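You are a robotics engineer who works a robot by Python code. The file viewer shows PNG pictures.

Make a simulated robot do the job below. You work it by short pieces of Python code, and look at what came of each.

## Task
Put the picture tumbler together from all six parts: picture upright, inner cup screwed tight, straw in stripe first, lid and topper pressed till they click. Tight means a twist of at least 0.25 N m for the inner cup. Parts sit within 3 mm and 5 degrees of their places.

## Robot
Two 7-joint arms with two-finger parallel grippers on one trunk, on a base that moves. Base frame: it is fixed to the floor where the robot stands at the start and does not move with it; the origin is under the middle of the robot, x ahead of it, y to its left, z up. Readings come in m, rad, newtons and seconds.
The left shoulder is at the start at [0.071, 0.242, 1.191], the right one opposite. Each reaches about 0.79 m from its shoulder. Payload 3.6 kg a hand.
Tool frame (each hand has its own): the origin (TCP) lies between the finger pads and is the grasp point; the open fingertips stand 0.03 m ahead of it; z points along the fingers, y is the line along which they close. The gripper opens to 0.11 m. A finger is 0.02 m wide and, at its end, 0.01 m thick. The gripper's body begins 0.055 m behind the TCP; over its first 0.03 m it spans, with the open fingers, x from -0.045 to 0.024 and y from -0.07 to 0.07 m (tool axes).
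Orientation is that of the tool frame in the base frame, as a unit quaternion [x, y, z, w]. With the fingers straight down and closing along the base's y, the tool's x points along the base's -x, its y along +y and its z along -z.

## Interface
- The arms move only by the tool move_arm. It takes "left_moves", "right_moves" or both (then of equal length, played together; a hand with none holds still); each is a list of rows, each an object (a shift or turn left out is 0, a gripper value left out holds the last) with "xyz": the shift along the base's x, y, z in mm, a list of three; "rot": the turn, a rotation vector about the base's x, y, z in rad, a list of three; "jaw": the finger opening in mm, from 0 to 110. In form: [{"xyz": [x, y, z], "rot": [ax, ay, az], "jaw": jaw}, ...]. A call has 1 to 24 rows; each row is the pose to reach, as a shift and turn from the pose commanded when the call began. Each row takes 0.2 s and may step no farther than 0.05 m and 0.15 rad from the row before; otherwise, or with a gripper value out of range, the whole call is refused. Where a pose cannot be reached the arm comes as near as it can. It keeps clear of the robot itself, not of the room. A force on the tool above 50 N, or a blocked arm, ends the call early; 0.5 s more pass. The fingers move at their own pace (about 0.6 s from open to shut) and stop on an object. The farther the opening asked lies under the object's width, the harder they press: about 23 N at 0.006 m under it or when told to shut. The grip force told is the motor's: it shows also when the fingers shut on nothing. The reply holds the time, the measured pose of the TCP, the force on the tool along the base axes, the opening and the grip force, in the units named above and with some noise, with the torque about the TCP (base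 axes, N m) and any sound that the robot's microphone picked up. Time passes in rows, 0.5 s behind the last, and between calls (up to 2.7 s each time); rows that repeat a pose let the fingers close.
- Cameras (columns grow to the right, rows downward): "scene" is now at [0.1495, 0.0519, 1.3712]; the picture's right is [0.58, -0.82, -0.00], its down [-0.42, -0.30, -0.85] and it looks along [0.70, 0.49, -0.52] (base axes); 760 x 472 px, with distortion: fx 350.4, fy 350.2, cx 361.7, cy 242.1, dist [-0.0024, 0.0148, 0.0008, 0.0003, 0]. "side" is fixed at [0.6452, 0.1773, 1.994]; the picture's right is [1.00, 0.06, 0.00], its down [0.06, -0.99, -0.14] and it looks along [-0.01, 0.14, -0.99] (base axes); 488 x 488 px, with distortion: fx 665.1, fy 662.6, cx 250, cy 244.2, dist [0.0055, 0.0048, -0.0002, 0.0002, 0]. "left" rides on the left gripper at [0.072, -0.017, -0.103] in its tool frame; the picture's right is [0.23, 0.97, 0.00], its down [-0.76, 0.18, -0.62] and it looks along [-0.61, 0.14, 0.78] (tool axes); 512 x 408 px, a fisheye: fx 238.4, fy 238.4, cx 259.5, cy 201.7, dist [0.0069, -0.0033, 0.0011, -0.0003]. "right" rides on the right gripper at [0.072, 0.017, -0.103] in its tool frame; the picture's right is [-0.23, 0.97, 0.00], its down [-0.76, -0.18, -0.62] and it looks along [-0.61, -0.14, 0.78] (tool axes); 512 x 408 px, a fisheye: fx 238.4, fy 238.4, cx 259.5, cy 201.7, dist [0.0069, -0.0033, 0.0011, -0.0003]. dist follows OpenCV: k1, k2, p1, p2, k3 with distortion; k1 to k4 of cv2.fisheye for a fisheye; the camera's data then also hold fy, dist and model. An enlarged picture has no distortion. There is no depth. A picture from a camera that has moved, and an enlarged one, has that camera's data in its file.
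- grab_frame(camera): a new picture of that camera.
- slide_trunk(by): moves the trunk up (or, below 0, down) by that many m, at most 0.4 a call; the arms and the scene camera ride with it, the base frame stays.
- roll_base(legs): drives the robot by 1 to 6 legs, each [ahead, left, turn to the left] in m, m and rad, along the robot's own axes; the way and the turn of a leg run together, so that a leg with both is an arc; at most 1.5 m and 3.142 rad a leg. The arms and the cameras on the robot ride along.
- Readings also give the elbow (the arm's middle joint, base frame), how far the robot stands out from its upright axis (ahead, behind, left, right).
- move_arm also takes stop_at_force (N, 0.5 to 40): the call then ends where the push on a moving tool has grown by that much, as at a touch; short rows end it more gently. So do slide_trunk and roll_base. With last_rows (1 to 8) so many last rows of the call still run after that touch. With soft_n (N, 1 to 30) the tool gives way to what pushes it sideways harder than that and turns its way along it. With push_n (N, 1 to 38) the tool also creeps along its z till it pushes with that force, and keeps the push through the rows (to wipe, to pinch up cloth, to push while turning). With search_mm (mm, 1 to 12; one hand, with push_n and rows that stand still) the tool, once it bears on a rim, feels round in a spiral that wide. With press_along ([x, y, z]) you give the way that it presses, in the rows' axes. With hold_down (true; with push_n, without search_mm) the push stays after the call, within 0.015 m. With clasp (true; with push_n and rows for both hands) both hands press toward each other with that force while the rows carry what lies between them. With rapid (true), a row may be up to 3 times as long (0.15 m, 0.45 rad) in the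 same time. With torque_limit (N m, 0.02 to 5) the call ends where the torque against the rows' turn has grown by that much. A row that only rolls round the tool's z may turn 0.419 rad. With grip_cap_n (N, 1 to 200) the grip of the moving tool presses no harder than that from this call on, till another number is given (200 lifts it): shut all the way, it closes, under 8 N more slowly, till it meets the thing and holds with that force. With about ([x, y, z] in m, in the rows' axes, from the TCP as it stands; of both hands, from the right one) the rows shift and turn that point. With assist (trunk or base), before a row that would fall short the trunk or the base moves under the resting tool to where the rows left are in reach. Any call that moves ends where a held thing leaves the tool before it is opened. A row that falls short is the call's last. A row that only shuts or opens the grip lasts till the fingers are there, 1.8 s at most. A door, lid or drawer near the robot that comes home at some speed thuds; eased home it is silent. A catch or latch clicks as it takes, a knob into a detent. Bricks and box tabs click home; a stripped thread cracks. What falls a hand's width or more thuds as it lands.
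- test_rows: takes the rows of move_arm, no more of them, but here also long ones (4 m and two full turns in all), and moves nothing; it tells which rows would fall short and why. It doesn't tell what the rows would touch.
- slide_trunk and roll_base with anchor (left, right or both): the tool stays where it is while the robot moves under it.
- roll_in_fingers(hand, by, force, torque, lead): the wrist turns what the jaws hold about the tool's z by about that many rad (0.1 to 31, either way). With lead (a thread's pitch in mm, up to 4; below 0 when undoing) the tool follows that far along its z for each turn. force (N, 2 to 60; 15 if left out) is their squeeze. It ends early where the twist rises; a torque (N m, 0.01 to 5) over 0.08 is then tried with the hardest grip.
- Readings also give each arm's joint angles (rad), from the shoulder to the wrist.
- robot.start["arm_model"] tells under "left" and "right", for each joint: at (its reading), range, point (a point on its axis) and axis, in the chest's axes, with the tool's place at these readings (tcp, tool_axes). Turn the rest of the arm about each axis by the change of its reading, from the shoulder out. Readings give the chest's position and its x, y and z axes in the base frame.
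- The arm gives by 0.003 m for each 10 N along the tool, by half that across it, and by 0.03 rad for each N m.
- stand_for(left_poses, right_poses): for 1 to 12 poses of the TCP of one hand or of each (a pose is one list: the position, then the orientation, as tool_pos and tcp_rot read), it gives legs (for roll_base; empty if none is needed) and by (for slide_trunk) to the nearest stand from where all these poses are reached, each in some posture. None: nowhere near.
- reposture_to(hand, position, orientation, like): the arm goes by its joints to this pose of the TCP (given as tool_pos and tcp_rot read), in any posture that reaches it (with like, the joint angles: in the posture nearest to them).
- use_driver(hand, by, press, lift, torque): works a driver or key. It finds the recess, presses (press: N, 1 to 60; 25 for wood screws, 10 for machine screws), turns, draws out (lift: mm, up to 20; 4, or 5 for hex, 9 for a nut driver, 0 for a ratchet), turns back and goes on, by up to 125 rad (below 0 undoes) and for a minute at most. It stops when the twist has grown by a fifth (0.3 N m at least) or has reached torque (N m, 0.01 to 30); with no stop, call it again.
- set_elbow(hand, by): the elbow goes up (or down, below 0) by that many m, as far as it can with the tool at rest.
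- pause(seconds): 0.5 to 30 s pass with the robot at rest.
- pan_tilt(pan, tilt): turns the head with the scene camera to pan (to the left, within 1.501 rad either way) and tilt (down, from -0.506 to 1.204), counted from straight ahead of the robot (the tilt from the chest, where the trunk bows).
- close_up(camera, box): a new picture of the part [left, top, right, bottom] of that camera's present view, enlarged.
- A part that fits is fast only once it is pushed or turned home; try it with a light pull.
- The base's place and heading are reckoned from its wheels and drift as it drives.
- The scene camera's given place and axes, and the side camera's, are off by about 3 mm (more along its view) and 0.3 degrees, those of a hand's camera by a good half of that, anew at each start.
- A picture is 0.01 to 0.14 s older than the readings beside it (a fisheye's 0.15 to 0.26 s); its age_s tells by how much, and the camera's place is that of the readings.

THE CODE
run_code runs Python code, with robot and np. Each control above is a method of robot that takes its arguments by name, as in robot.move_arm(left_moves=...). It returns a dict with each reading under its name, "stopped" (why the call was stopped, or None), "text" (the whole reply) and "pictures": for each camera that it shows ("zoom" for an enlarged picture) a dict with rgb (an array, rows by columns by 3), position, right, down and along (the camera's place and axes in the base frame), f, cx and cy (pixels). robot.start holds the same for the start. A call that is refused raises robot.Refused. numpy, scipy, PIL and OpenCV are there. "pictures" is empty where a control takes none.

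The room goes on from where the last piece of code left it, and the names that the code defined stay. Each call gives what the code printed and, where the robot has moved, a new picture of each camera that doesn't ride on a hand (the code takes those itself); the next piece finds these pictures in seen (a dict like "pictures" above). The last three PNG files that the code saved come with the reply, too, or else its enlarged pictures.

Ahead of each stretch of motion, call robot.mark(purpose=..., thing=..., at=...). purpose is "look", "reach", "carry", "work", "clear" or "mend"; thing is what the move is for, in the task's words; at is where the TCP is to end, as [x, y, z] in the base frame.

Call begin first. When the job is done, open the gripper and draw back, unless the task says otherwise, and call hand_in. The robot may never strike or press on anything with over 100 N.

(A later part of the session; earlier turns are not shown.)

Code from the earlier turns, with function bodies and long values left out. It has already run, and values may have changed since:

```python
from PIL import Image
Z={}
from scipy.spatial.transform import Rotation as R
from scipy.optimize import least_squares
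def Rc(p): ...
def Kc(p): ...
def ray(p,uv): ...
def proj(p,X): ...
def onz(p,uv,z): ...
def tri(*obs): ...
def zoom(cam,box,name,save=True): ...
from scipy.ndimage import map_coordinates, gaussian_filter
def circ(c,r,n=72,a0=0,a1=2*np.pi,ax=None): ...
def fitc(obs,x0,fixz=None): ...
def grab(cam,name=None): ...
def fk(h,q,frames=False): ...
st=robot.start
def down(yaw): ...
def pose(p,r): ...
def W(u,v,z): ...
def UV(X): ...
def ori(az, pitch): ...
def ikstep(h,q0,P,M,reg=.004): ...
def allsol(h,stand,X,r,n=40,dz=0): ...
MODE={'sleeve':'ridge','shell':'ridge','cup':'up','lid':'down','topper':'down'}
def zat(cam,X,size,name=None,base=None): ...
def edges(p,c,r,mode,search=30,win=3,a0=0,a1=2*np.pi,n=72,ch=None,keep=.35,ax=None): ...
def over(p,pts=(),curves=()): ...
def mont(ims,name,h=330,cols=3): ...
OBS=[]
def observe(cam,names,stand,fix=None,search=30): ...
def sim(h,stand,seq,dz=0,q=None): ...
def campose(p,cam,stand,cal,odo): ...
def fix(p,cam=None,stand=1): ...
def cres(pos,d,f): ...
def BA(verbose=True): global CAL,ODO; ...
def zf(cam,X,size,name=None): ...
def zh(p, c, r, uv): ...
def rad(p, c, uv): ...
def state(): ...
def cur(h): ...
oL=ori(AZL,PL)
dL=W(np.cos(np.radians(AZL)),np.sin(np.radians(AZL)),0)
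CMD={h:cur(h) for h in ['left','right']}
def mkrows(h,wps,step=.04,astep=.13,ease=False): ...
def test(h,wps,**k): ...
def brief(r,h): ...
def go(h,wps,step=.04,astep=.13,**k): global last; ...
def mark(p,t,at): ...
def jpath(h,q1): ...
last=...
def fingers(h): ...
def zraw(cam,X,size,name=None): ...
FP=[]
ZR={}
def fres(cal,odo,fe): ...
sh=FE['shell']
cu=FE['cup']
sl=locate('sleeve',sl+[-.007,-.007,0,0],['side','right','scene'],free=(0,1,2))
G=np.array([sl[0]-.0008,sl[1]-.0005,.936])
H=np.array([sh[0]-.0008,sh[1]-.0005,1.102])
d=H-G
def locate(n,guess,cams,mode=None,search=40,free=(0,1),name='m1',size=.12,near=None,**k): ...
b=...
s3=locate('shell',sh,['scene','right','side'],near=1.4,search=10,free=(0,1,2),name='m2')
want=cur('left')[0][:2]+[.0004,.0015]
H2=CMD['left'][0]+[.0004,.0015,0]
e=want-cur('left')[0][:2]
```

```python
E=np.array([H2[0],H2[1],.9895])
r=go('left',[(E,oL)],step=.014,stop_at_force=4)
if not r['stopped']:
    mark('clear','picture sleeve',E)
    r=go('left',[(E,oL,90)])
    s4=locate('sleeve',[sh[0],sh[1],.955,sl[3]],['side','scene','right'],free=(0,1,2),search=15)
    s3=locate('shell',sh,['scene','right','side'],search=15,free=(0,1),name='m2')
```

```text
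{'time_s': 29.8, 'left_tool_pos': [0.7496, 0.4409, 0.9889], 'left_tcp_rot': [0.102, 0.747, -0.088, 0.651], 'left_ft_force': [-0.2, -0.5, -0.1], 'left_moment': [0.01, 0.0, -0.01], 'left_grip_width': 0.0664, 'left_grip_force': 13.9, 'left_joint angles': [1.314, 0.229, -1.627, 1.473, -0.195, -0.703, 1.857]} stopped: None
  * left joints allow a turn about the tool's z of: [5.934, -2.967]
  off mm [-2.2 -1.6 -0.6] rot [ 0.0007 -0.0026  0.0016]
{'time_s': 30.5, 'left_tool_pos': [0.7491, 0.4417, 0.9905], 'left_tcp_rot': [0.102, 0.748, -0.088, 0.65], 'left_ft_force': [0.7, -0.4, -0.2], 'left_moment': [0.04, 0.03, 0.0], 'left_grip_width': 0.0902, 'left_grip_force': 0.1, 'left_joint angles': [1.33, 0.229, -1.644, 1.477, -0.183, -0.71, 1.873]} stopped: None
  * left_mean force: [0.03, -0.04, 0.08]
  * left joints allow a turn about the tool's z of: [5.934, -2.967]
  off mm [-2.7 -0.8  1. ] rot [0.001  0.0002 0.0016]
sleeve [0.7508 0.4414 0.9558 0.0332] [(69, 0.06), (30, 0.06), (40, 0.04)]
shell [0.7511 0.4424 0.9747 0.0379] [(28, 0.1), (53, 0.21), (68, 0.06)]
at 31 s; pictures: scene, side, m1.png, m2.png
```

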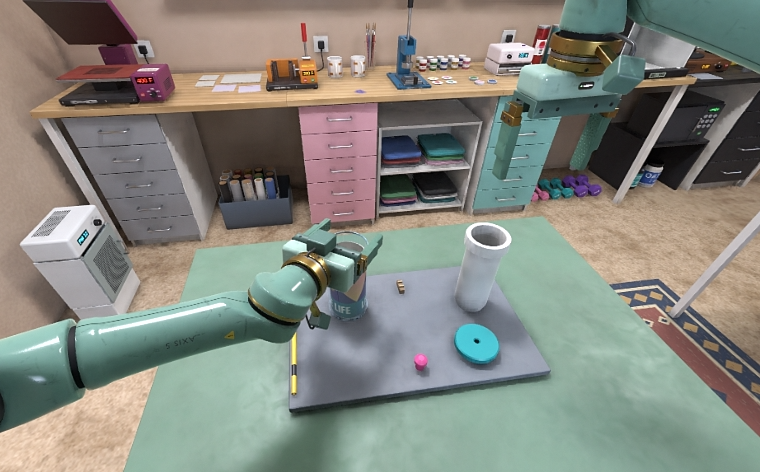

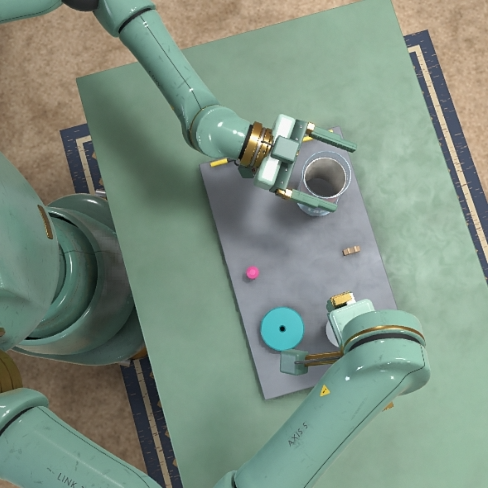

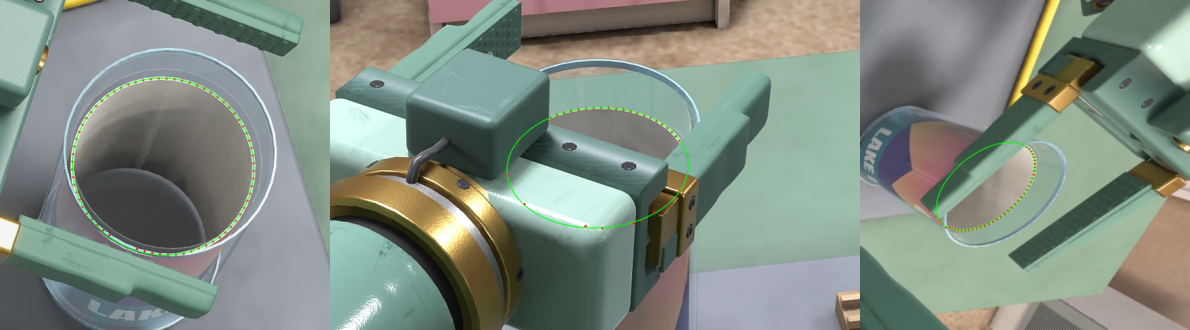

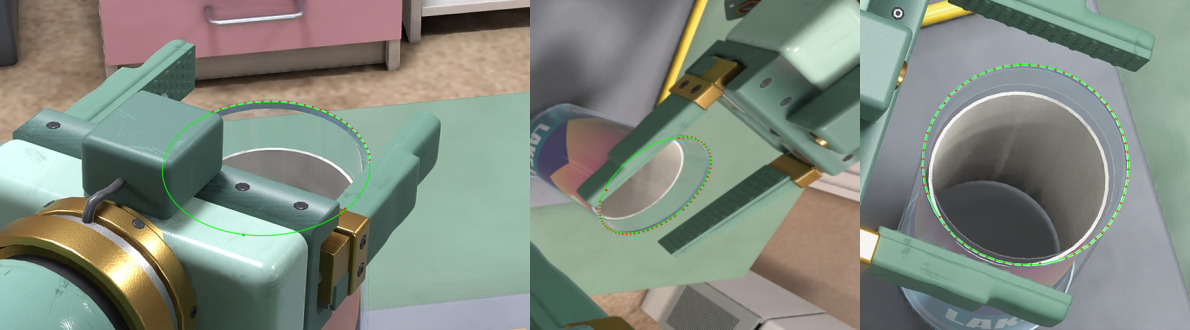

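```python
def go2(lw,rw,step=.04,astep=.14,**k):
    global last
    a,ea=mkrows('left',lw,step,astep);b,eb=mkrows('right',rw,step,astep);n=max(len(a),len(b))
    a+= [a[-1]]*(n-len(a));b+=[b[-1]]*(n-len(b))
    r=robot.move_arm(left_moves=a,right_moves=b,**k);last=r
    for h,e in (('left',ea),('right',eb)):
        CMD[h]=e if not r['stopped'] else cur(h);brief(r,h);p,q=cur(h);print('  off mm',np.round((p-e[0])*1e3,1),'rot',np.round((q*e[1].inv()).as_rotvec(),4))
    return r
HL=np.array([sh[0]+.0015,sh[1]+.0005,.923])-dL*.013
GC=np.array([cu[0],cu[1],1.0005])
rw=[(GC+[0,0,.07],ori(85,90),100),(GC+[0,0,.028],ori(110,90),92)]
test('right',rw+[(GC,None),(GC+[0,0,.175],ori(190,90)),([sh[0],sh[1],1.17],ori(285,90)),([sh[0],sh[1],1.01],ori(285,90)),([sh[0],sh[1],1.01],ori(160,90)),([sh[0],sh[1],1.01],ori(20,90))],step=.2,astep=1.)
mark('reach','inner cup',GC)
r=go2([(HL,oL,90,.012)],rw)
c2=locate('cup',cu,['right'],search=15,free=(0,1,2),size=.1)
```

```text
15 right hand would fall short: row 6, 7, 8, 9, 10, 11, 12 (row 6: joint 5, 7 at its end (1 is at the shoulder); short by 0.038 m and 2.513 rad; another posture of the arm reaches the last pose; with assist the robot looks for a place from which the rows are in reach)
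{'time_s': 34.7, 'left_tool_pos': [0.7409, 0.4451, 0.9245], 'left_tcp_rot': [0.102, 0.748, -0.088, 0.65], 'left_ft_force': [-0.4, -0.2, -0.3], 'left_moment': [0.01, 0.0, 0.0], 'left_grip_width': 0.0902, 'left_grip_force': 0.0, 'left_joint angles': [1.168, 0.213, -1.616, 1.365, -0.463, -0.639, 1.979]} stopped: None
  * left joints allow a turn about the tool's z of: [5.934, -3.316]
  * right joints allow a turn about the tool's z of: [2.094, -4.189]
  off mm [ 0.8 -1.3  1.5] rot [0.001  0.0002 0.0016]
{'time_s': 34.7, 'right_tool_pos': [0.8075, 0.2058, 1.0252], 'right_tcp_rot': [0.904, -0.428, 0.001, -0.001], 'right_ft_force': [0.2, -0.3, 0.4], 'right_moment': [0.02, -0.04, 0.0], 'right_grip_width': 0.0919, 'right_grip_force': 0.0, 'right_joint angles': [1.848, 0.82, -1.74, 1.335, -2.049, 1.857, 1.206]} stopped: None
  * left joints allow a turn about the tool's z of: [5.934, -3.316]
  * right joints allow a turn about the tool's z of: [2.094, -4.189]
  off mm [ 0.4  2.8 -3.3] rot [ 0.001  -0.0027 -0.0016]
cup [0.8081 0.2046 0.9878 0.0295] [(55, 0.04)]
at 35 s; pictures: scene, side, m1.png
```

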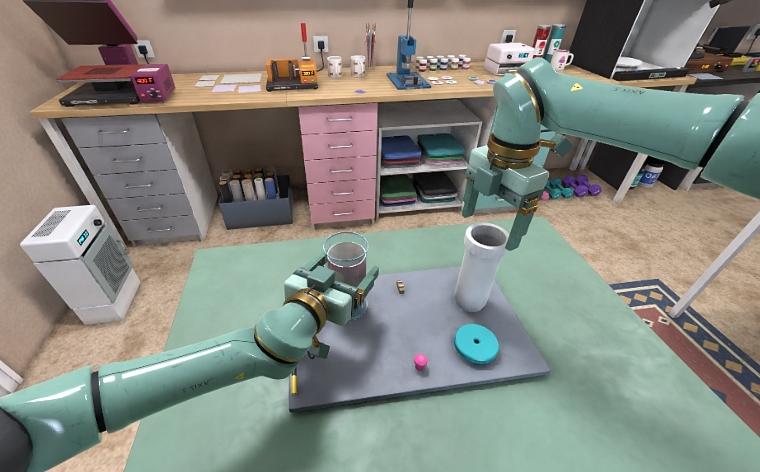

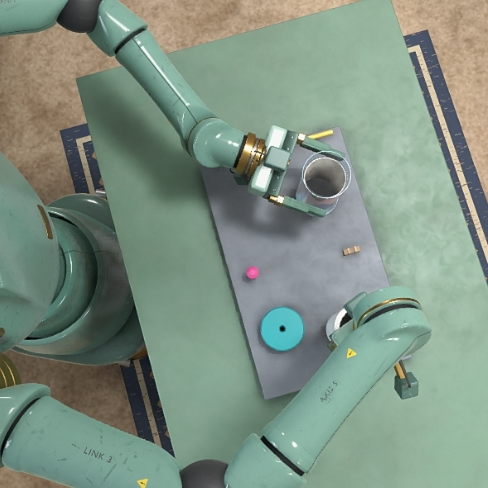

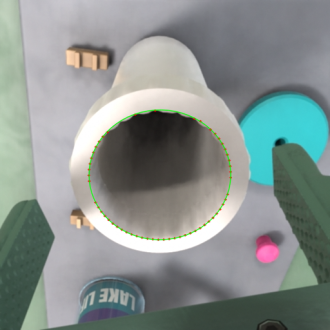

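```python
c2=locate('cup',cu,['right'],search=15,free=(0,1,2),size=.1)
c3=locate('cup',cu,['scene'],search=15,free=(0,1),size=.1,name=None)
g=robot.grab_frame(camera='right');print(g.keys());pr=g['pictures']['right']
def toolfromcam(h,p=None):
    p=p or grab(h);p0=st['pictures'][h];R0=R.from_quat(st[h+'_tcp_rot']).as_matrix()
    if h not in MOUNT: MOUNT[h]=(R0.T@(p0['position']-st[h+'_tool_pos']),R0.T@Rc(p0))
    t,M=MOUNT[h];Rw=Rc(p)@M.T;return p['position']-Rw@t,R.from_matrix(Rw)
MOUNT={}
for i in range(3): print(toolfromcam('right')[0],cur('right')[0])
ims=[]
for f in fingers('right'):
    z=zf('scene',f[1:3].mean(0),.05);ims.append(over(z,curves=[f]))
for f in fingers('left'):
    z=zf('side',f[1:3].mean(0),.05);ims.append(over(z,curves=[f]))
mont(ims,'m2',h=400,cols=2)
```

```text
cup [0.8081 0.2046 0.9877 0.0295] [(55, 0.05)]
cup [0.8071 0.2028 0.9866 0.0295] [(65, 0.1)]
dict_keys(['stopped', 'text', 'taken', 'pictures'])
[0.8091 0.2082 1.0252] [0.8075 0.2058 1.0252]
[0.8091 0.2082 1.0252] [0.8075 0.2058 1.0252]
[0.8091 0.2082 1.0252] [0.8075 0.2058 1.0252]
at 35 s; pictures: m1.png, m2.png
```

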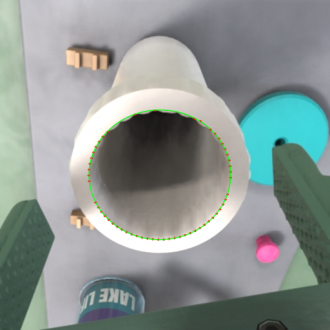

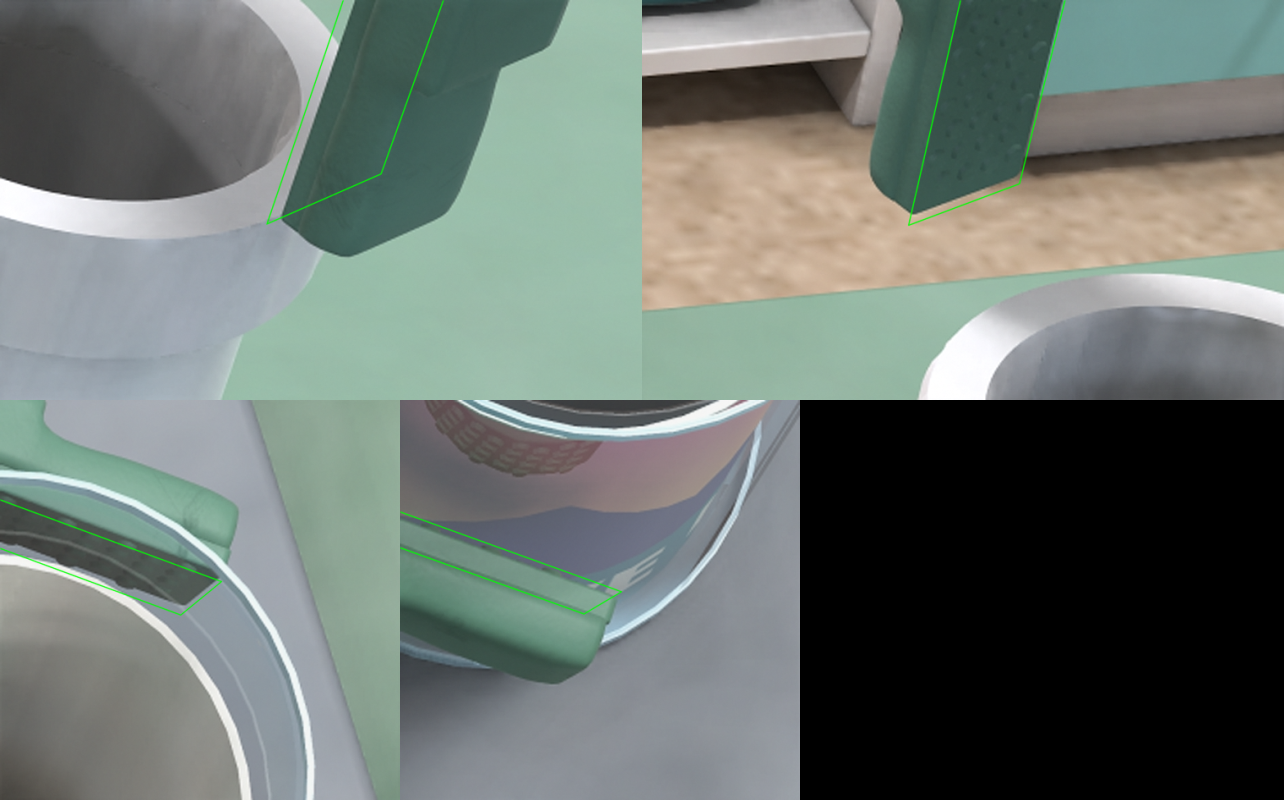

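```python
def mt(p,pos,q):
    q=R.from_quat(q) if not isinstance(q,R) else q
    print(np.round(q.inv().apply(p['position']-np.array(pos))*1e3,1),np.round((q.inv()*R.from_matrix(Rc(p))).as_rotvec(),4))
mt(st['pictures']['right'],st['right_tool_pos'],st['right_tcp_rot'])
mt(Z['R0'],st['right_tool_pos'],st['right_tcp_rot'])
mt(Z['R1'],[0.7748, 0.171, 1.1589],[-0.201, 0.98, 0.0, 0.0])
mt(ZR['right',0],[0.7749, 0.1709, 1.1588],[-0.201, 0.98, 0.0, 0.0])
mt(pr,*cur('right'))
mt(st['pictures']['left'],st['left_tool_pos'],st['left_tcp_rot'])
mt(Z['L1'],[0.5492, 0.4761, 1.0403],[0.1, 0.747, -0.088, 0.652])
mt(grab('left'),*cur('left'))
print(g['text'],g['taken'])
```

```text
[  73.6   18.8 -103.5] [-0.4795 -0.6045  1.7229]
[  73.6   18.8 -103.5] [-0.4795 -0.6045  1.7229]
[  72.6   18.2 -101.9] [-0.4787 -0.6049  1.7229]
[  72.5   18.3 -102. ] [-0.4787 -0.6049  1.723 ]
[  72.6   16.  -103.6] [-0.4796 -0.6025  1.7256]
[  74.   -18.6 -104.5] [-0.5674 -0.4484  1.2877]
[  72.2  -18.5 -104.4] [-0.5657 -0.4514  1.2881]
[  73.4  -17.8 -105.7] [-0.5652 -0.4497  1.2866]
taken
at 35 s; pictures: none, as the robot has not moved
```

```python
for h in ['left','right']:
    o=[o for o in FP if o['cam']==h][0];P,Q=o['pose'];MOUNT[h]=(Q.inv().apply(o['p']['position']-P),Q.as_matrix().T@Rc(o['p']))
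def mkrows(h,wps,step=.04,astep=.13):
    P0,R0=CMD[h];Pa,Ra=P0,R0;rows=[];prev=np.zeros(3)
    for w in wps:
        Pb=np.array(w[0],float);Rb=w[1] if w[1] is not None else Ra;jaw=w[2] if len(w)>2 else None;s=w[3] if len(w)>3 else step
        rv=(Rb*Ra.inv()).as_rotvec();n=max(1,int(np.ceil(max(np.linalg.norm(Pb-Pa)/s,np.linalg.norm(rv)/astep)-1e-6)))
        for i in range(1,n+1):
            t=i/n;v=(R.from_rotvec(rv*t)*Ra*R0.inv()).as_rotvec();m=np.linalg.norm(v)
            if m>1e-6:
                v2=v*(1-2*np.pi/m)
                if np.linalg.norm(v2-prev)<np.linalg.norm(v-prev): v=v2
            prev=v;row={'xyz':[float(x) for x in (Pa+(Pb-Pa)*t-P0)*1e3],'rot':[float(x) for x in v]}
            if jaw is not None: row['jaw']=float(jaw)
            rows.append(row)
        Pa,Ra=Pb,Rb
    return rows,(Pa,Ra)
tpos,trot=toolfromcam('right');d=c2[:3]+[0,0,.0145]-tpos;print(d*1e3,(cu[:3]+[0,0,.0145]-cur('right')[0])*1e3)
GC=CMD['right'][0]+d;oC=ori(110,90)
mark('reach','inner cup',GC)
r=go2([(HL,oL,82)],[(GC,oC,86,.013)])
c2=locate('cup',cu,['right'],search=15,free=(0,1,2),size=.1);tpos,trot=toolfromcam('right');print(trot.inv().apply(c2[:3]-tpos)*1e3)
```

```text
[ -1.2344  -2.4039 -24.436 ] [ -0.449   -2.8193 -24.0751]
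{'time_s': 35.6, 'left_tool_pos': [0.7391, 0.4461, 0.9239], 'left_tcp_rot': [0.102, 0.748, -0.087, 0.65], 'left_ft_force': [0.2, -0.8, 0.3], 'left_moment': [0.0, 0.0, 0.03], 'left_grip_width': 0.0825, 'left_grip_force': 0.0, 'left_joint angles': [1.168, 0.215, -1.616, 1.365, -0.463, -0.639, 1.977]} stopped: None
  * left joints allow a turn about the tool's z of: [5.934, -3.316]
  * right joints allow a turn about the tool's z of: [2.094, -4.189]
  off mm [-1.  -0.3  0.9] rot [ 0.0025 -0.      0.0029]
{'time_s': 35.6, 'right_tool_pos': [0.8075, 0.2025, 1.0033], 'right_tcp_rot': [0.904, -0.428, 0.001, -0.001], 'right_ft_force': [0.0, 0.7, 0.2], 'right_moment': [0.02, 0.01, 0.01], 'right_grip_width': 0.086, 'right_grip_force': 0.0, 'right_joint angles': [1.796, 0.831, -1.733, 1.34, -2.053, 1.803, 1.229]} stopped: None
  * left joints allow a turn about the tool's z of: [5.934, -3.316]
  * right joints allow a turn about the tool's z of: [2.094, -4.189]
  off mm [ 1.7  1.9 -0.8] rot [ 0.001  -0.0027 -0.0016]
cup [0.8085 0.206  0.9883 0.0295] [(43, 0.04)]
[-1.9002  0.6657 15.8607]
at 36 s; pictures: scene, side, m1.png
```

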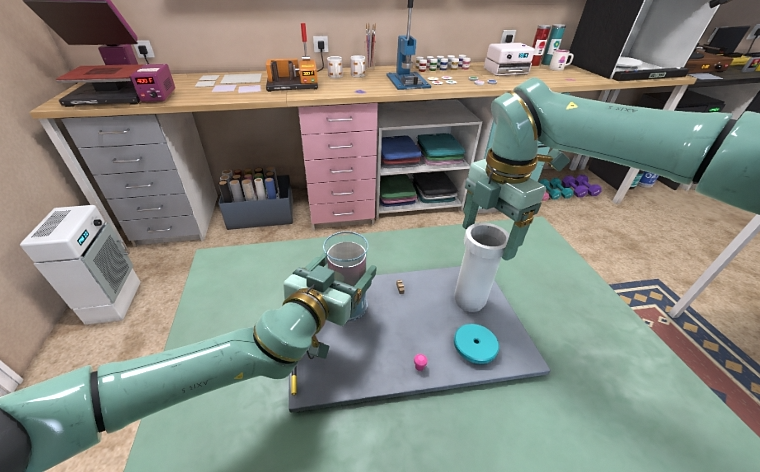

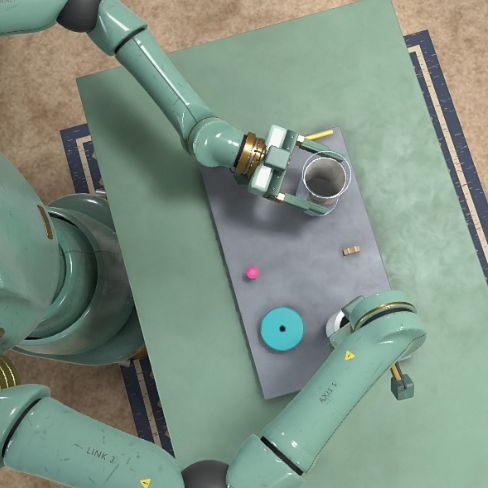

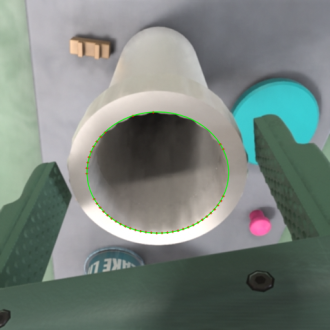

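```python
def fingers(h,pose=None):
    p,q=pose or cur(h);w=last[h+'_grip_width']/2+.001;out=[]
    for s in (1,-1): out.append(p+q.apply([[-.0098,s*w,-.02],[-.0098,s*w,.03],[.0098,s*w,.03],[.0098,s*w,-.02]]))
    return out
z=zf('scene',cu[:3],.09);Image.fromarray(over(z,curves=fingers('right')+[circ(cu[:3],cu[3])])).save('a.png')
z=zf('right',cu[:3],.11);c5=locate('cupo',[*c2[:3],.0373],[z],mode='down',search=10,win=5,free=(0,1,2),name=None);print(trot.inv().apply(c5[:3]-tpos)*1e3)
Image.fromarray(over(z,curves=fingers('right',(tpos,trot))+[circ(c5[:3],c5[3])])).resize((900,900),Image.LANCZOS).save('b.png')
print(locate('cupo',[*cu[:3],.0373],[fix(o['p']) for o in OBS if o['n']=='cup' and o['cam']=='side'],mode='down',search=5,win=5,free=(0,1,3),name=None))
```

```text
cupo [0.8084 0.2065 0.9877 0.0373] [(54, 0.03)]
[-2.346   0.4574 16.4461]
cupo [0.8069 0.2029 0.9866 0.0372] [(72, 0.04)]
[0.8069 0.2029 0.9866 0.0372]
at 36 s; pictures: a.png, b.png
```

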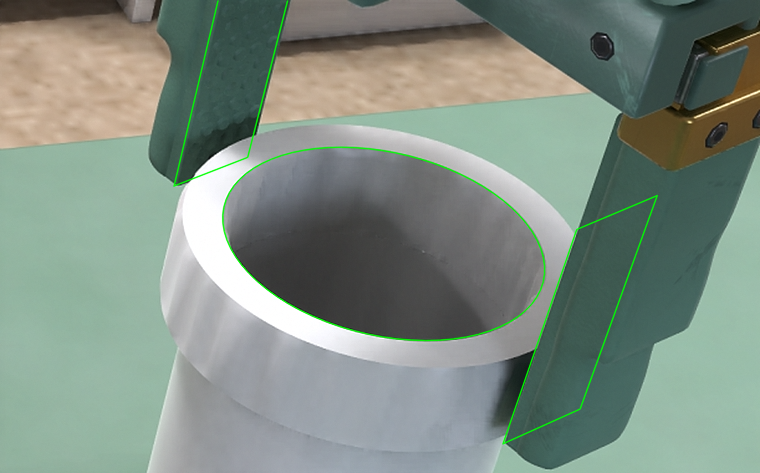

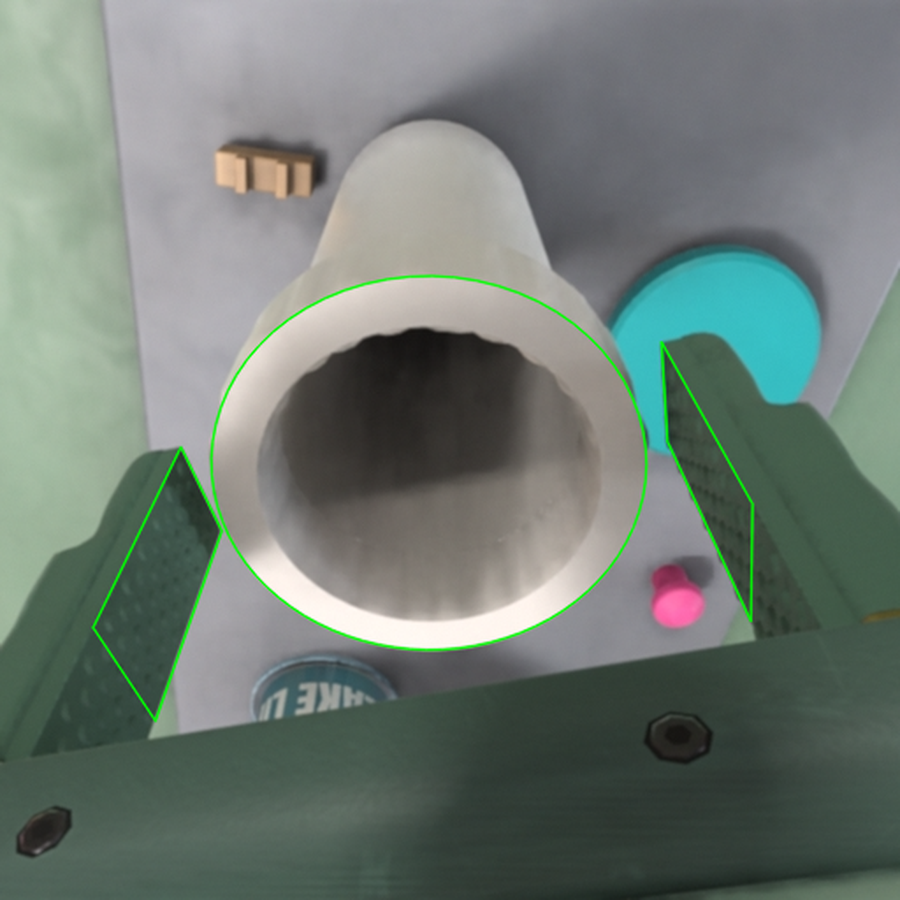

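```python
GC=CMD['right'][0]+oC.apply([-.0014,.0003,.002])
r=go2([(HL,oL,79),(HL,oL,69),(HL,oL,69)],[(GC,oC,81),(GC,oC,67),(GC,oC,67)])
if .071<r['right_grip_width']<.079:
    mark('carry','inner cup',[sh[0],sh[1],1.168])
    r=go('right',[(GC+[0,0,.006],oC),(GC+[0,0,.02],oC)])
    c5=locate('cupo',[*(c5[:3]+[0,0,.02]),.0372],['right'],mode='down',search=20,win=5,free=(0,1,2));tpos,trot=toolfromcam('right');print(trot.inv().apply(c5[:3]-tpos)*1e3)
    c3=locate('cup',cu+[0,0,.02,0],['scene'],search=20,free=(0,1,2),size=.1,name=None);print((c3[:3]-cur('right')[0])*1e3)
    s3=locate('shell',sh,['scene','side'],search=15,free=(0,1,2),name=None);s4=locate('sleeve',s4,['side','scene'],free=(0,1,2),search=15,name='m2')
```

```text
{'time_s': 37.0, 'left_tool_pos': [0.7405, 0.446, 0.9233], 'left_tcp_rot': [0.104, 0.749, -0.087, 0.649], 'left_ft_force': [-0.2, 0.3, 0.9], 'left_moment': [-0.03, 0.01, -0.01], 'left_grip_width': 0.076, 'left_grip_force': 23.0, 'left_joint angles': [1.168, 0.213, -1.616, 1.365, -0.459, -0.641, 1.972]} stopped: None
  * left_mean force: [-0.23, 0.02, 0.41]
  * left joints allow a turn about the tool's z of: [5.934, -3.316]
  * right joints allow a turn about the tool's z of: [2.094, -4.189]
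  off mm [ 0.4 -0.4  0.3] rot [ 0.0055  0.0024 -0.    ]
{'time_s': 37.0, 'right_tool_pos': [0.8067, 0.2032, 1.0006], 'right_tcp_rot': [0.904, -0.428, -0.001, 0.0], 'right_ft_force': [-0.2, -0.1, -0.7], 'right_moment': [0.02, 0.02, 0.01], 'right_grip_width': 0.0747, 'right_grip_force': 22.6, 'right_joint angles': [1.791, 0.831, -1.731, 1.344, -2.051, 1.801, 1.232]} stopped: None
  * right_mean force: [0.12, -0.03, 0.06]
  * left joints allow a turn about the tool's z of: [5.934, -3.316]
  * right joints allow a turn about the tool's z of: [2.094, -4.189]
  off mm [ 2.   1.7 -1.5] rot [ 0.0009  0.0018 -0.0016]
{'time_s': 37.9, 'right_tool_pos': [0.8067, 0.2039, 1.0218], 'right_tcp_rot': [0.904, -0.428, 0.0, -0.001], 'right_ft_force': [-0.4, -0.6, -1.5], 'right_moment': [0.01, -0.01, 0.01], 'right_grip_width': 0.0747, 'right_grip_force': 23.0, 'right_joint angles': [1.834, 0.829, -1.737, 1.342, -2.051, 1.848, 1.208]} stopped: None
  * right joints allow a turn about the tool's z of: [2.094, -4.189]
  off mm [ 2.   2.4 -0.3] rot [ 0.0018 -0.0009 -0.0016]
cupo [0.8071 0.2058 1.0084 0.0372] [(59, 0.06)]
[-0.4879 -0.0739 12.7384]
cup [0.8064 0.2034 1.0073 0.0295] [(55, 0.05)]
[ -0.3314  -0.4534 -14.4669]
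shell [0.7517 0.4428 0.9749 0.0379] [(72, 0.05), (66, 0.06)]
sleeve [0.7515 0.4426 0.9558 0.0332] [(72, 0.04), (70, 0.06)]
at 38 s; pictures: scene, side, m1.png, m2.png
```

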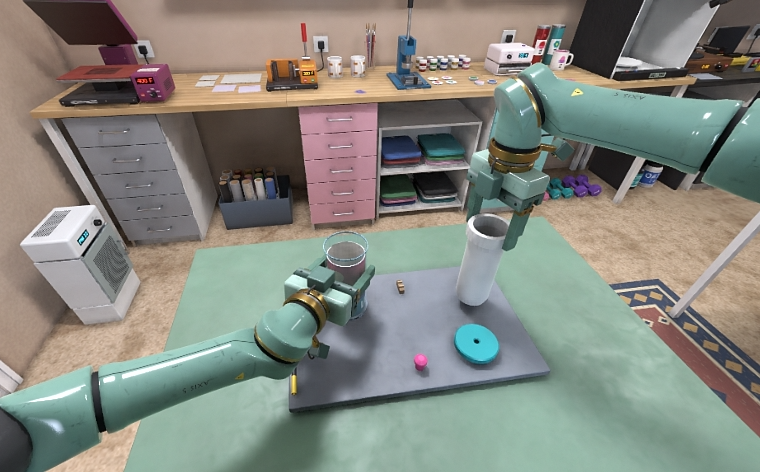

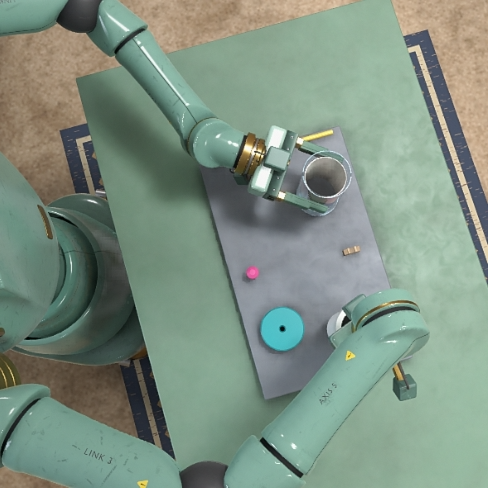

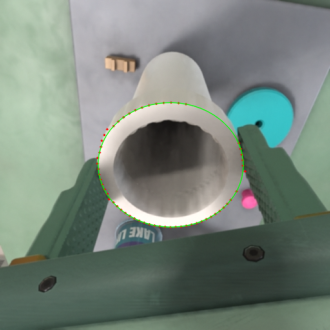

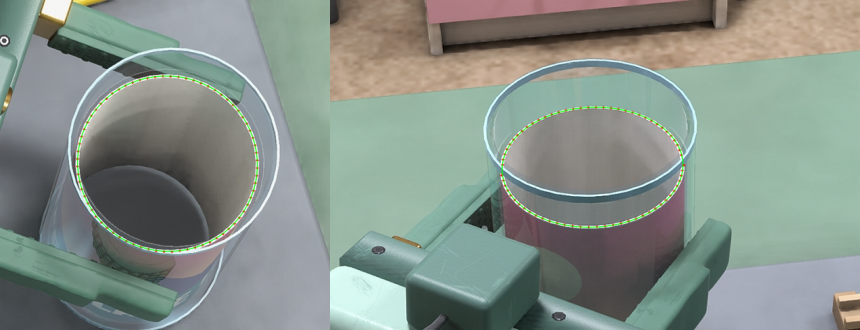

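```python
def bez(P,n,ease=True):
    P=np.array(P,float);t=np.linspace(0,1,400);k=len(P)-1
    from math import comb
    B=sum(comb(k,i)*(t**i*(1-t)**(k-i))[:,None]*P[i] for i in range(k+1))
    s=np.r_[0,np.cumsum(np.linalg.norm(np.diff(B,axis=0),axis=1))];u=np.arange(1,n+1)/n
    if ease: u=.35*u+.65*(3*u*u-2*u**3)
    return np.array([np.interp(u*s[-1],s,B[:,j]) for j in range(3)]).T
P0=CMD['right'][0];HC=np.array([s3[0]-.0015,s3[1]-.002,1.168]);n=22
B=bez([P0,P0+[-.01,.03,.18],HC+[.008,-.09,.035],HC],n)
wps=[(B[i],ori(110+175*(i+1)/n,90)) for i in range(n)]
for b in B[10:]: print(round(np.linalg.norm(b[:2]-s3[:2]),3),round(b[2]-.185,3),end=' | ')
rows,_=mkrows('right',wps,.045,.145);t=robot.test_rows(right_moves=rows)['text'];print(t)
if 'short' not in t:
    r=go('right',wps,.045,.145)
    A=zf('scene',[sh[0],sh[1],1.05],.22,'a');Cc_=zf('right',[sh[0],sh[1],.98],.12,'c');zf('left',[sh[0],sh[1],.96],.12,'b')
```

```text
0.166 0.981 | 0.148 0.99 | 0.129 0.996 | 0.109 1.0 | 0.09 1.001 | 0.072 1.0 | 0.056 0.998 | 0.041 0.995 | 0.028 0.992 | 0.017 0.988 | 0.008 0.985 | 0.002 0.983 | every row is in reach
{'time_s': 42.7, 'right_tool_pos': [0.7522, 0.441, 1.1667], 'right_tcp_rot': [0.465, 0.885, 0.004, 0.001], 'right_ft_force': [0.1, 0.0, -0.9], 'right_moment': [0.02, -0.01, 0.02], 'right_grip_width': 0.0747, 'right_grip_force': 22.8, 'right_joint angles': [2.114, 0.08, -1.918, 0.73, -1.765, 2.059, -1.859]} stopped: None
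  * right joints allow a turn about the tool's z of: [4.887, -1.222]
  off mm [ 2.   0.2 -1.3] rot [ 0.0061 -0.0055  0.0024]
at 43 s; pictures: scene, side, a.png, c.png, b.png
```

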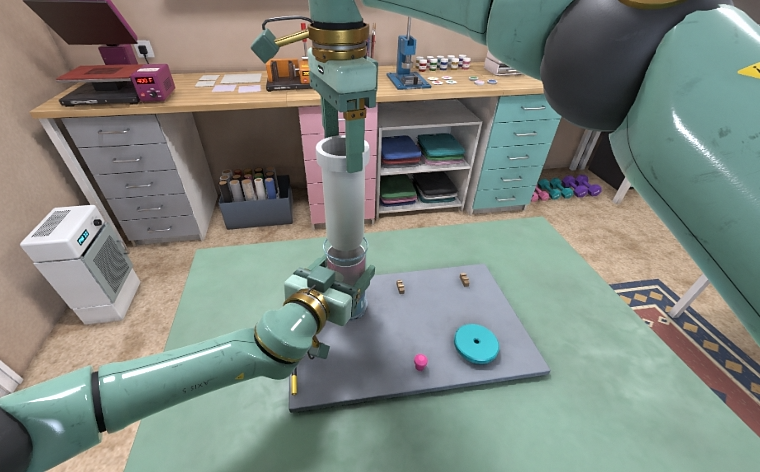

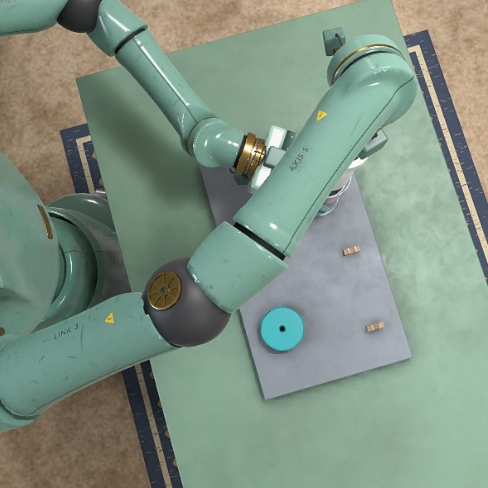

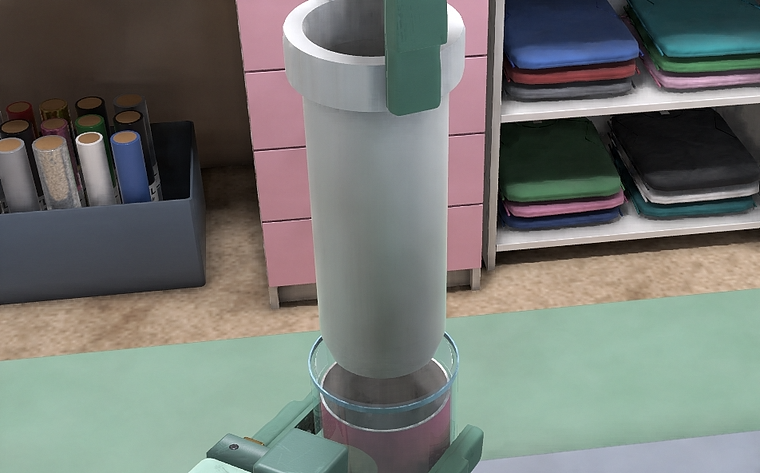

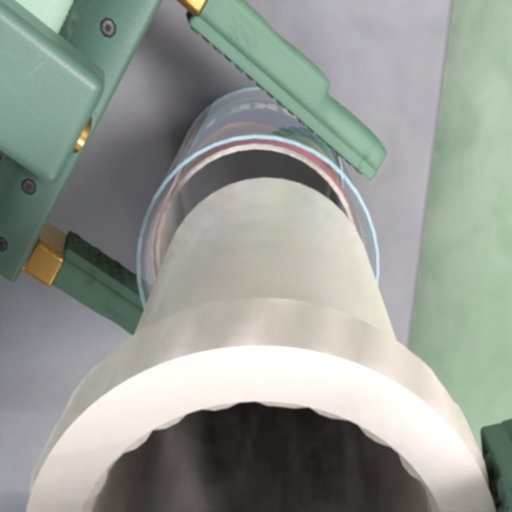

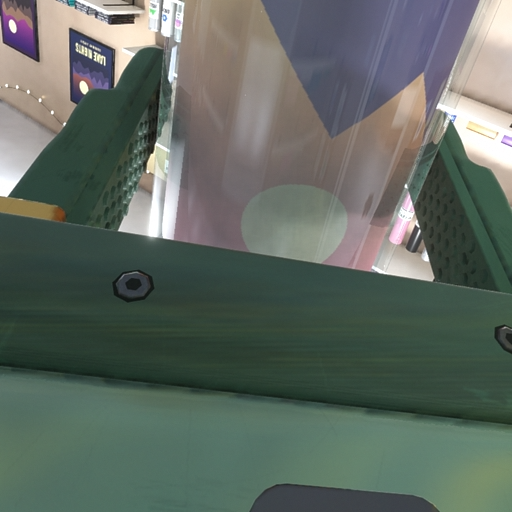

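```python
def sil(p,c,r,zs,win=.004,ch=None):
    g=gaussian_filter(p['rgb'].astype(float),(.8,.8,0));v=np.array([c[0],c[1],0])-p['position']*[1,1,0];D=np.linalg.norm(v);v/=D;lat=np.array([-v[1],v[0],0]);out=[];pts=[]
    o=np.arange(-win,win,.00005)
    for z in zs:
        e=[];prof=[]
        for s in (1,-1):
            n=s*lat*np.sqrt(1-(r/D)**2)-v*r/D;acc=0
            for dz in (-.002,-.001,0,.001,.002):
                X=np.array([c[0],c[1],z+dz])+n*r+o[:,None]*lat;U=proj(p,X)
                acc=acc+np.stack([map_coordinates(g[...,k],[U[:,1],U[:,0]],order=1) for k in range(3)],1)
            gr=np.linalg.norm(gaussian_filter(np.gradient(acc,axis=0),(4,0)),axis=1);k=gr.argmax();e.append(o[k]);pts.append(proj(p,np.array([c[0],c[1],z])+n*r+o[k]*lat))
        out.append([z,(e[0]+e[1])/2*1e3,(r+(e[0]-e[1])/2)*1e3])
    return lat,np.array(out),pts
lat,o,p1=sil(A,s3,.0315,[.992,1.0,1.02,1.05,1.08,1.11]);print(lat,'\n',o)
a1=locate('shell',s3,[A],near=1.9,search=10,name=None)
lat2,o,p2=sil(Cc_,s3,.0315,[.992,1.0,1.02,1.05,1.08],win=.005);print(lat2,'\n',o)
a2=locate('shell',s3,[Cc_],near=1.7,search=15,name=None)
b2=locate('cupb',[s3[0],s3[1],.9865,.0315],[Cc_],mode='down',near=1.2,search=15,name='m2')
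t2=locate('cup',[s3[0],s3[1],1.153,.0295],['scene'],search=15,name=None,free=(0,1,2))
t3=locate('cupo',[s3[0],s3[1],1.153,.0372],['right'],mode='down',search=20,win=5,free=(0,1,2),name=None)
mont([over(A,p1),over(Cc_,p2)],'m1',h=470)
```

```text
[-0.2398  0.9708  0.    ] 
 [[ 0.992  0.075 31.925]
 [ 1.    -0.4   31.3  ]
 [ 1.02  -0.375 31.475]
 [ 1.05  -0.55  31.45 ]
 [ 1.08  -0.775 31.475]
 [ 1.11  -1.    31.5  ]]
shell [0.7517 0.4428 0.9749 0.0379] [(63, 0.12)]
[0.9362 0.3515 0.    ] 
 [[ 0.992  3.5   32.95 ]
 [ 1.     0.125 33.125]
 [ 1.02  -1.75  34.75 ]
 [ 1.05   0.3   32.35 ]
 [ 1.08   1.05  31.35 ]]
shell [0.7508 0.443  0.9749 0.0379] [(67, 0.04)]
cupb [0.7539 0.4421 0.9865 0.0315] [(68, 0.15)]
cup [0.7443 0.439  1.1587 0.0295] [(37, 0.04)]
cupo [0.7524 0.4418 1.1544 0.0372] [(62, 0.06)]
at 43 s; pictures: m2.png, m1.png
```

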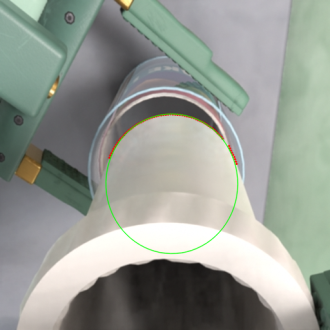

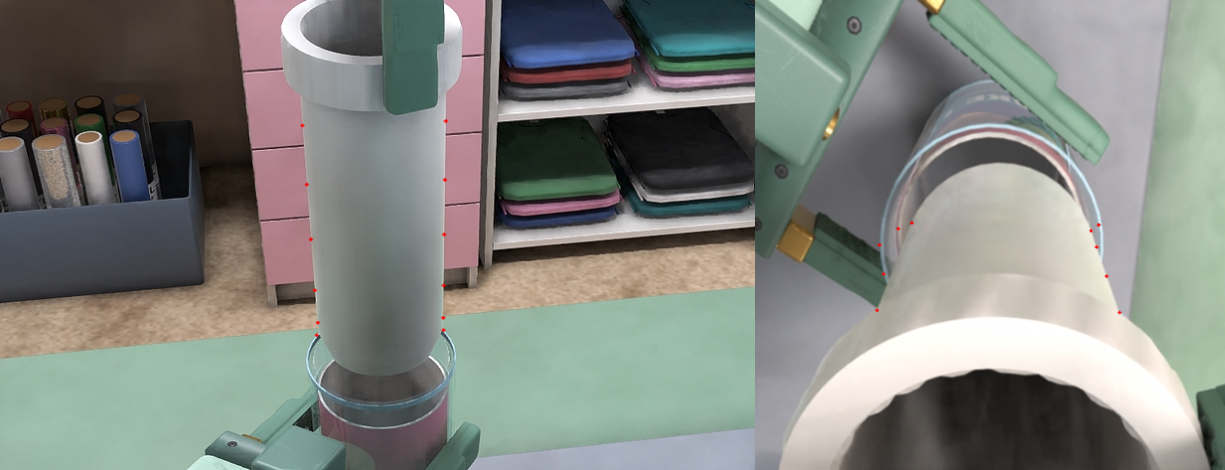

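```python
HC2=CMD['right'][0]+[-.0014,.001,0];oC2=R.from_rotvec([-.005,.005,0])*CMD['right'][1]
mark('carry','inner cup',[s3[0],s3[1],1.012])
r=go('right',[(HC2+[0,0,-.005],oC2),(HC2+[0,0,-.06],oC2)],step=.008,stop_at_force=4)
A=zf('scene',[sh[0],sh[1],1.0],.22,'a');Cc_=zf('right',[sh[0],sh[1],.98],.14,'c')
lat,o,p1=sil(A,s3,.0315,[1.0,1.02,1.05]);print(o)
a2=locate('shell',s3,[Cc_],near=1.4,search=15,name=None)
t3=locate('cupo',[s3[0],s3[1],cur('right')[0][2]-.0125,.0372],['right'],mode='down',search=20,win=5,free=(0,1,2),name=None)
```

```text
{'time_s': 45.5, 'right_tool_pos': [0.751, 0.4411, 1.1067], 'right_tcp_rot': [0.466, 0.885, 0.0, 0.0], 'right_ft_force': [-0.3, 0.3, -1.7], 'right_moment': [-0.03, -0.02, 0.01], 'right_grip_width': 0.0747, 'right_grip_force': 23.0, 'right_joint angles': [2.021, 0.141, -1.888, 0.878, -1.777, 1.916, -1.702]} stopped: None
  * right joints allow a turn about the tool's z of: [4.712, -1.222]
  off mm [ 2.2 -0.7 -1.3] rot [ 0.005  -0.005   0.0007]
[[ 1.   -0.7  30.95]
 [ 1.02 -0.95 31.7 ]
 [ 1.05 -0.9  31.7 ]]
shell [0.7497 0.4439 0.9749 0.0379] [(60, 0.04)]
cupo [0.7501 0.4433 1.0936 0.0372] [(57, 0.02)]
at 46 s; pictures: scene, side, a.png, c.png
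```

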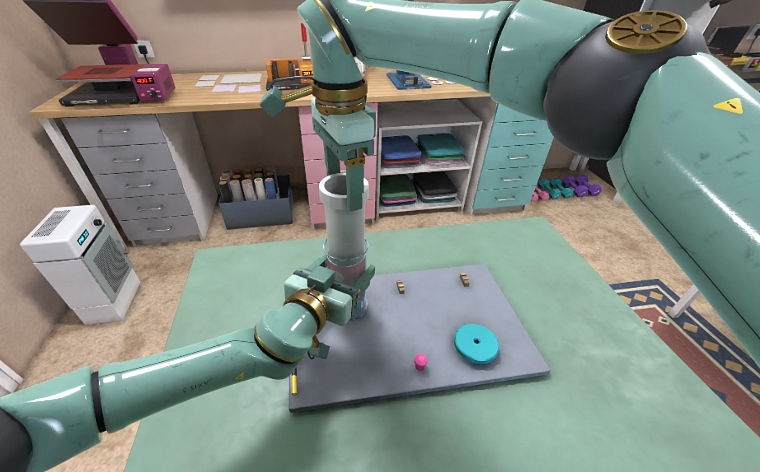

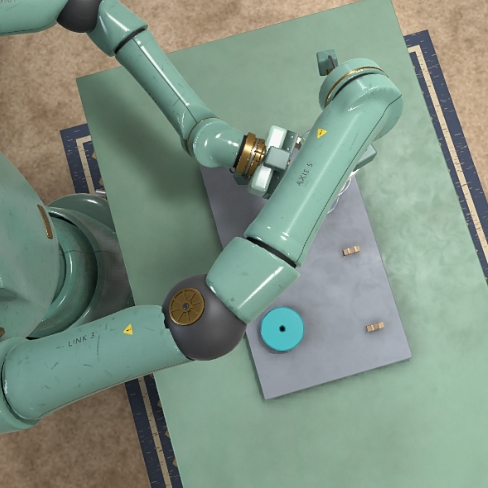

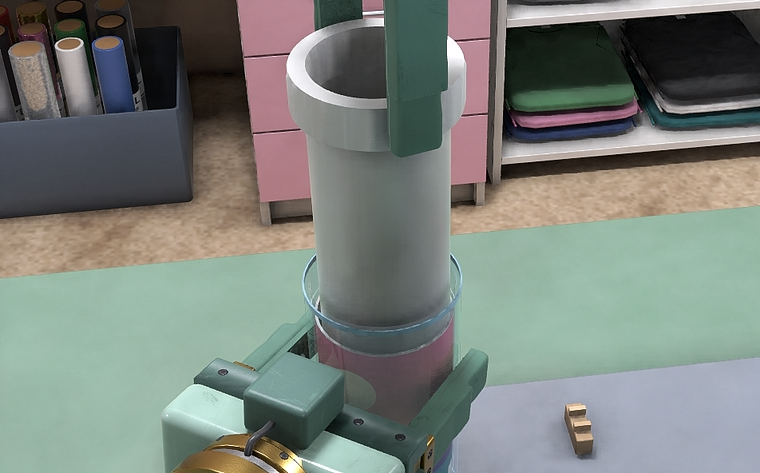

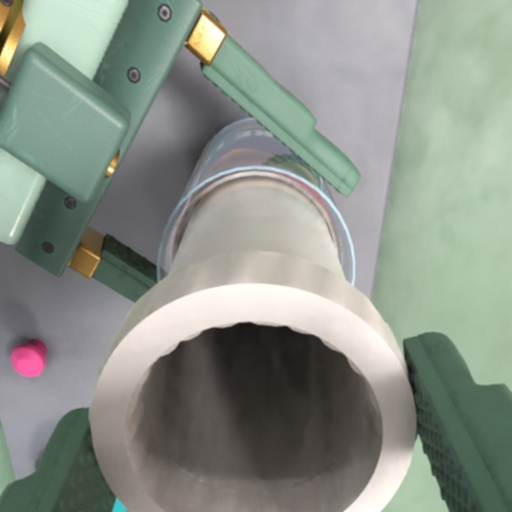

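```python
E=CMD['right'][0]+[-.0003,.0008,0]
r=go('right',[([E[0],E[1],1.026],oC2,None,.015),([E[0],E[1],1.007],oC2,None,.0016)],stop_at_force=4)
print(r['left_ft_force'],r['left_moment'])
A=zf('scene',[sh[0],sh[1],.98],.11,'a');Cc_=zf('right',[sh[0],sh[1],.98],.16,'c')
```

```text
{'time_s': 51.3, 'right_tool_pos': [0.7507, 0.4435, 1.012], 'right_tcp_rot': [0.466, 0.885, 0.0, 0.0], 'right_ft_force': [-1.3, -1.0, -0.5], 'right_moment': [-0.01, -0.08, 0.0], 'right_grip_width': 0.0747, 'right_grip_force': 22.6, 'right_joint angles': [1.859, 0.175, -1.88, 0.958, -1.81, 1.726, -1.557]} stopped: stopped in row 16 (right hand): the force on the tool changed by as much as was asked; the commanded pose now lies on the row's line, as far along as the tool got
  * right joints allow a turn about the tool's z of: [4.887, -1.396]
  * stopped in row 16 (right hand): the force on the tool changed by as much as was asked; the commanded pose now lies on the row's line, as far along as the tool got
  off mm [2.2 0.9 5. ] rot [ 0.005  -0.005   0.0007]
[0.9, 0.8, -0.3] [-0.05, 0.14, 0.06]
at 51 s; pictures: scene, side, a.png, c.png
```

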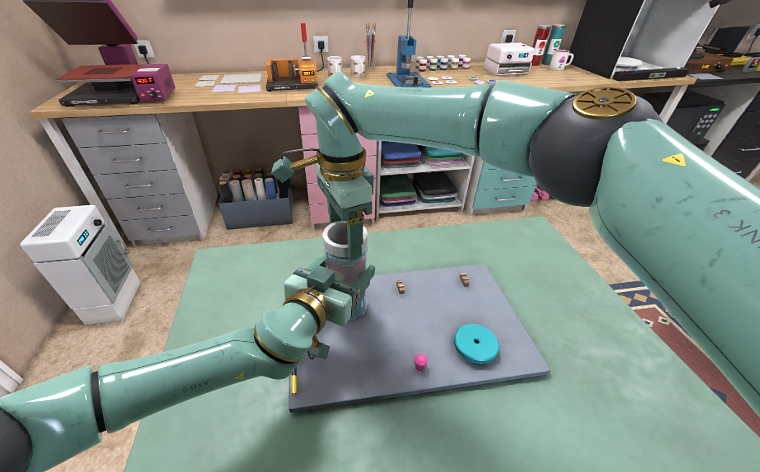

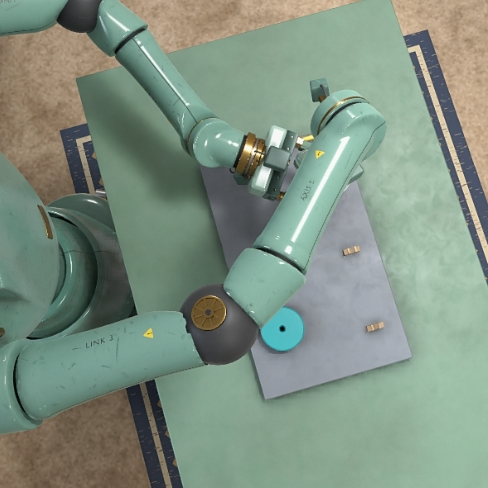

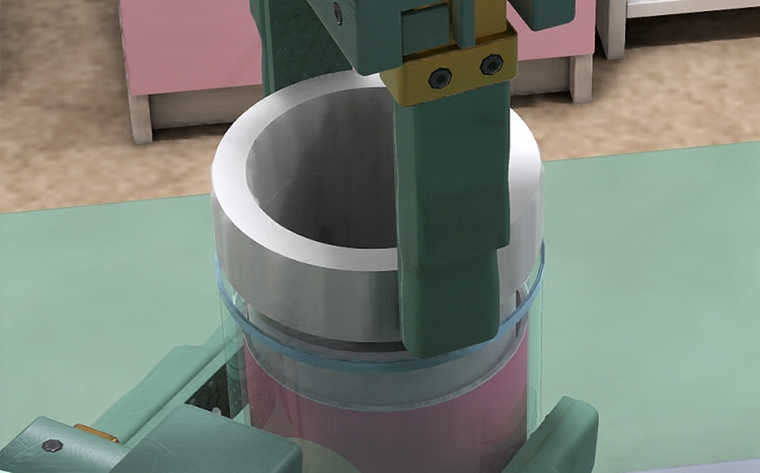

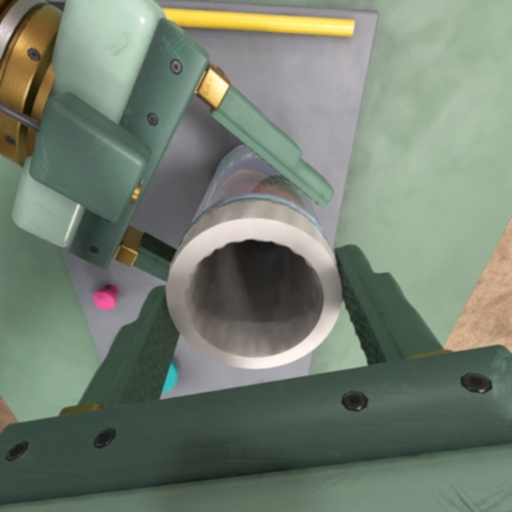

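```python
CMD['right']=(np.array([E[0],E[1],1.0133]),oC2)
def cuptop():
    z=zf('scene',[s3[0],s3[1],.985],.1)
    return locate('cup',[s3[0],s3[1],cur('right')[0][2]-.014,.0295],[z],search=20,free=(2,),name=None),z
ct,_=cuptop();Lref=grab('left')
TURN=0
def screw(total,per,**k):
    global last,TURN
    n=int(round(total/per));q0=cur('right')[1]
    r=robot.move_arm(right_moves=[{'rot':[0,0,-per*(i+1)]} for i in range(n)],**k);last=r;brief(r,'right')
    a=-(cur('right')[1]*q0.inv()).as_rotvec()[2];a=a+2*np.pi if a<-.3 else a;TURN+=a
    print('turned',a,TURN,'left',r['left_ft_force'],r['left_moment']);CMD['right']=cur('right');return r
mark('work','inner cup',[s3[0],s3[1],1.008])
r=screw(3.0,.2,push_n=4,torque_limit=.25)
ct,z=cuptop();Image.fromarray(z['rgb']).save('a.png');mont([Lref['rgb'],grab('left')['rgb']],'b',h=408)
```

```text
cup [0.7517 0.4428 1.0006 0.0295] [(40, 0.18)]
{'time_s': 54.7, 'right_tool_pos': [0.7507, 0.4432, 1.0123], 'right_tcp_rot': [0.916, -0.402, 0.001, -0.003], 'right_ft_force': [1.5, -1.4, 2.7], 'right_moment': [-0.11, 0.13, 0.06], 'right_grip_width': 0.0747, 'right_grip_force': 22.8, 'right_joint angles': [1.778, 0.197, -1.707, 0.974, -2.019, 1.826, 1.428]} stopped: None
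  * right joints allow a turn about the tool's z of: [1.571, -4.538]
turned 2.9993604398080156 2.9993604398080156 left [-2.4, 1.6, 0.7] [-0.02, -0.02, -0.02]
cup [0.7517 0.4428 0.9986 0.0295] [(44, 0.57)]
at 55 s; pictures: scene, side, a.png, b.png
```

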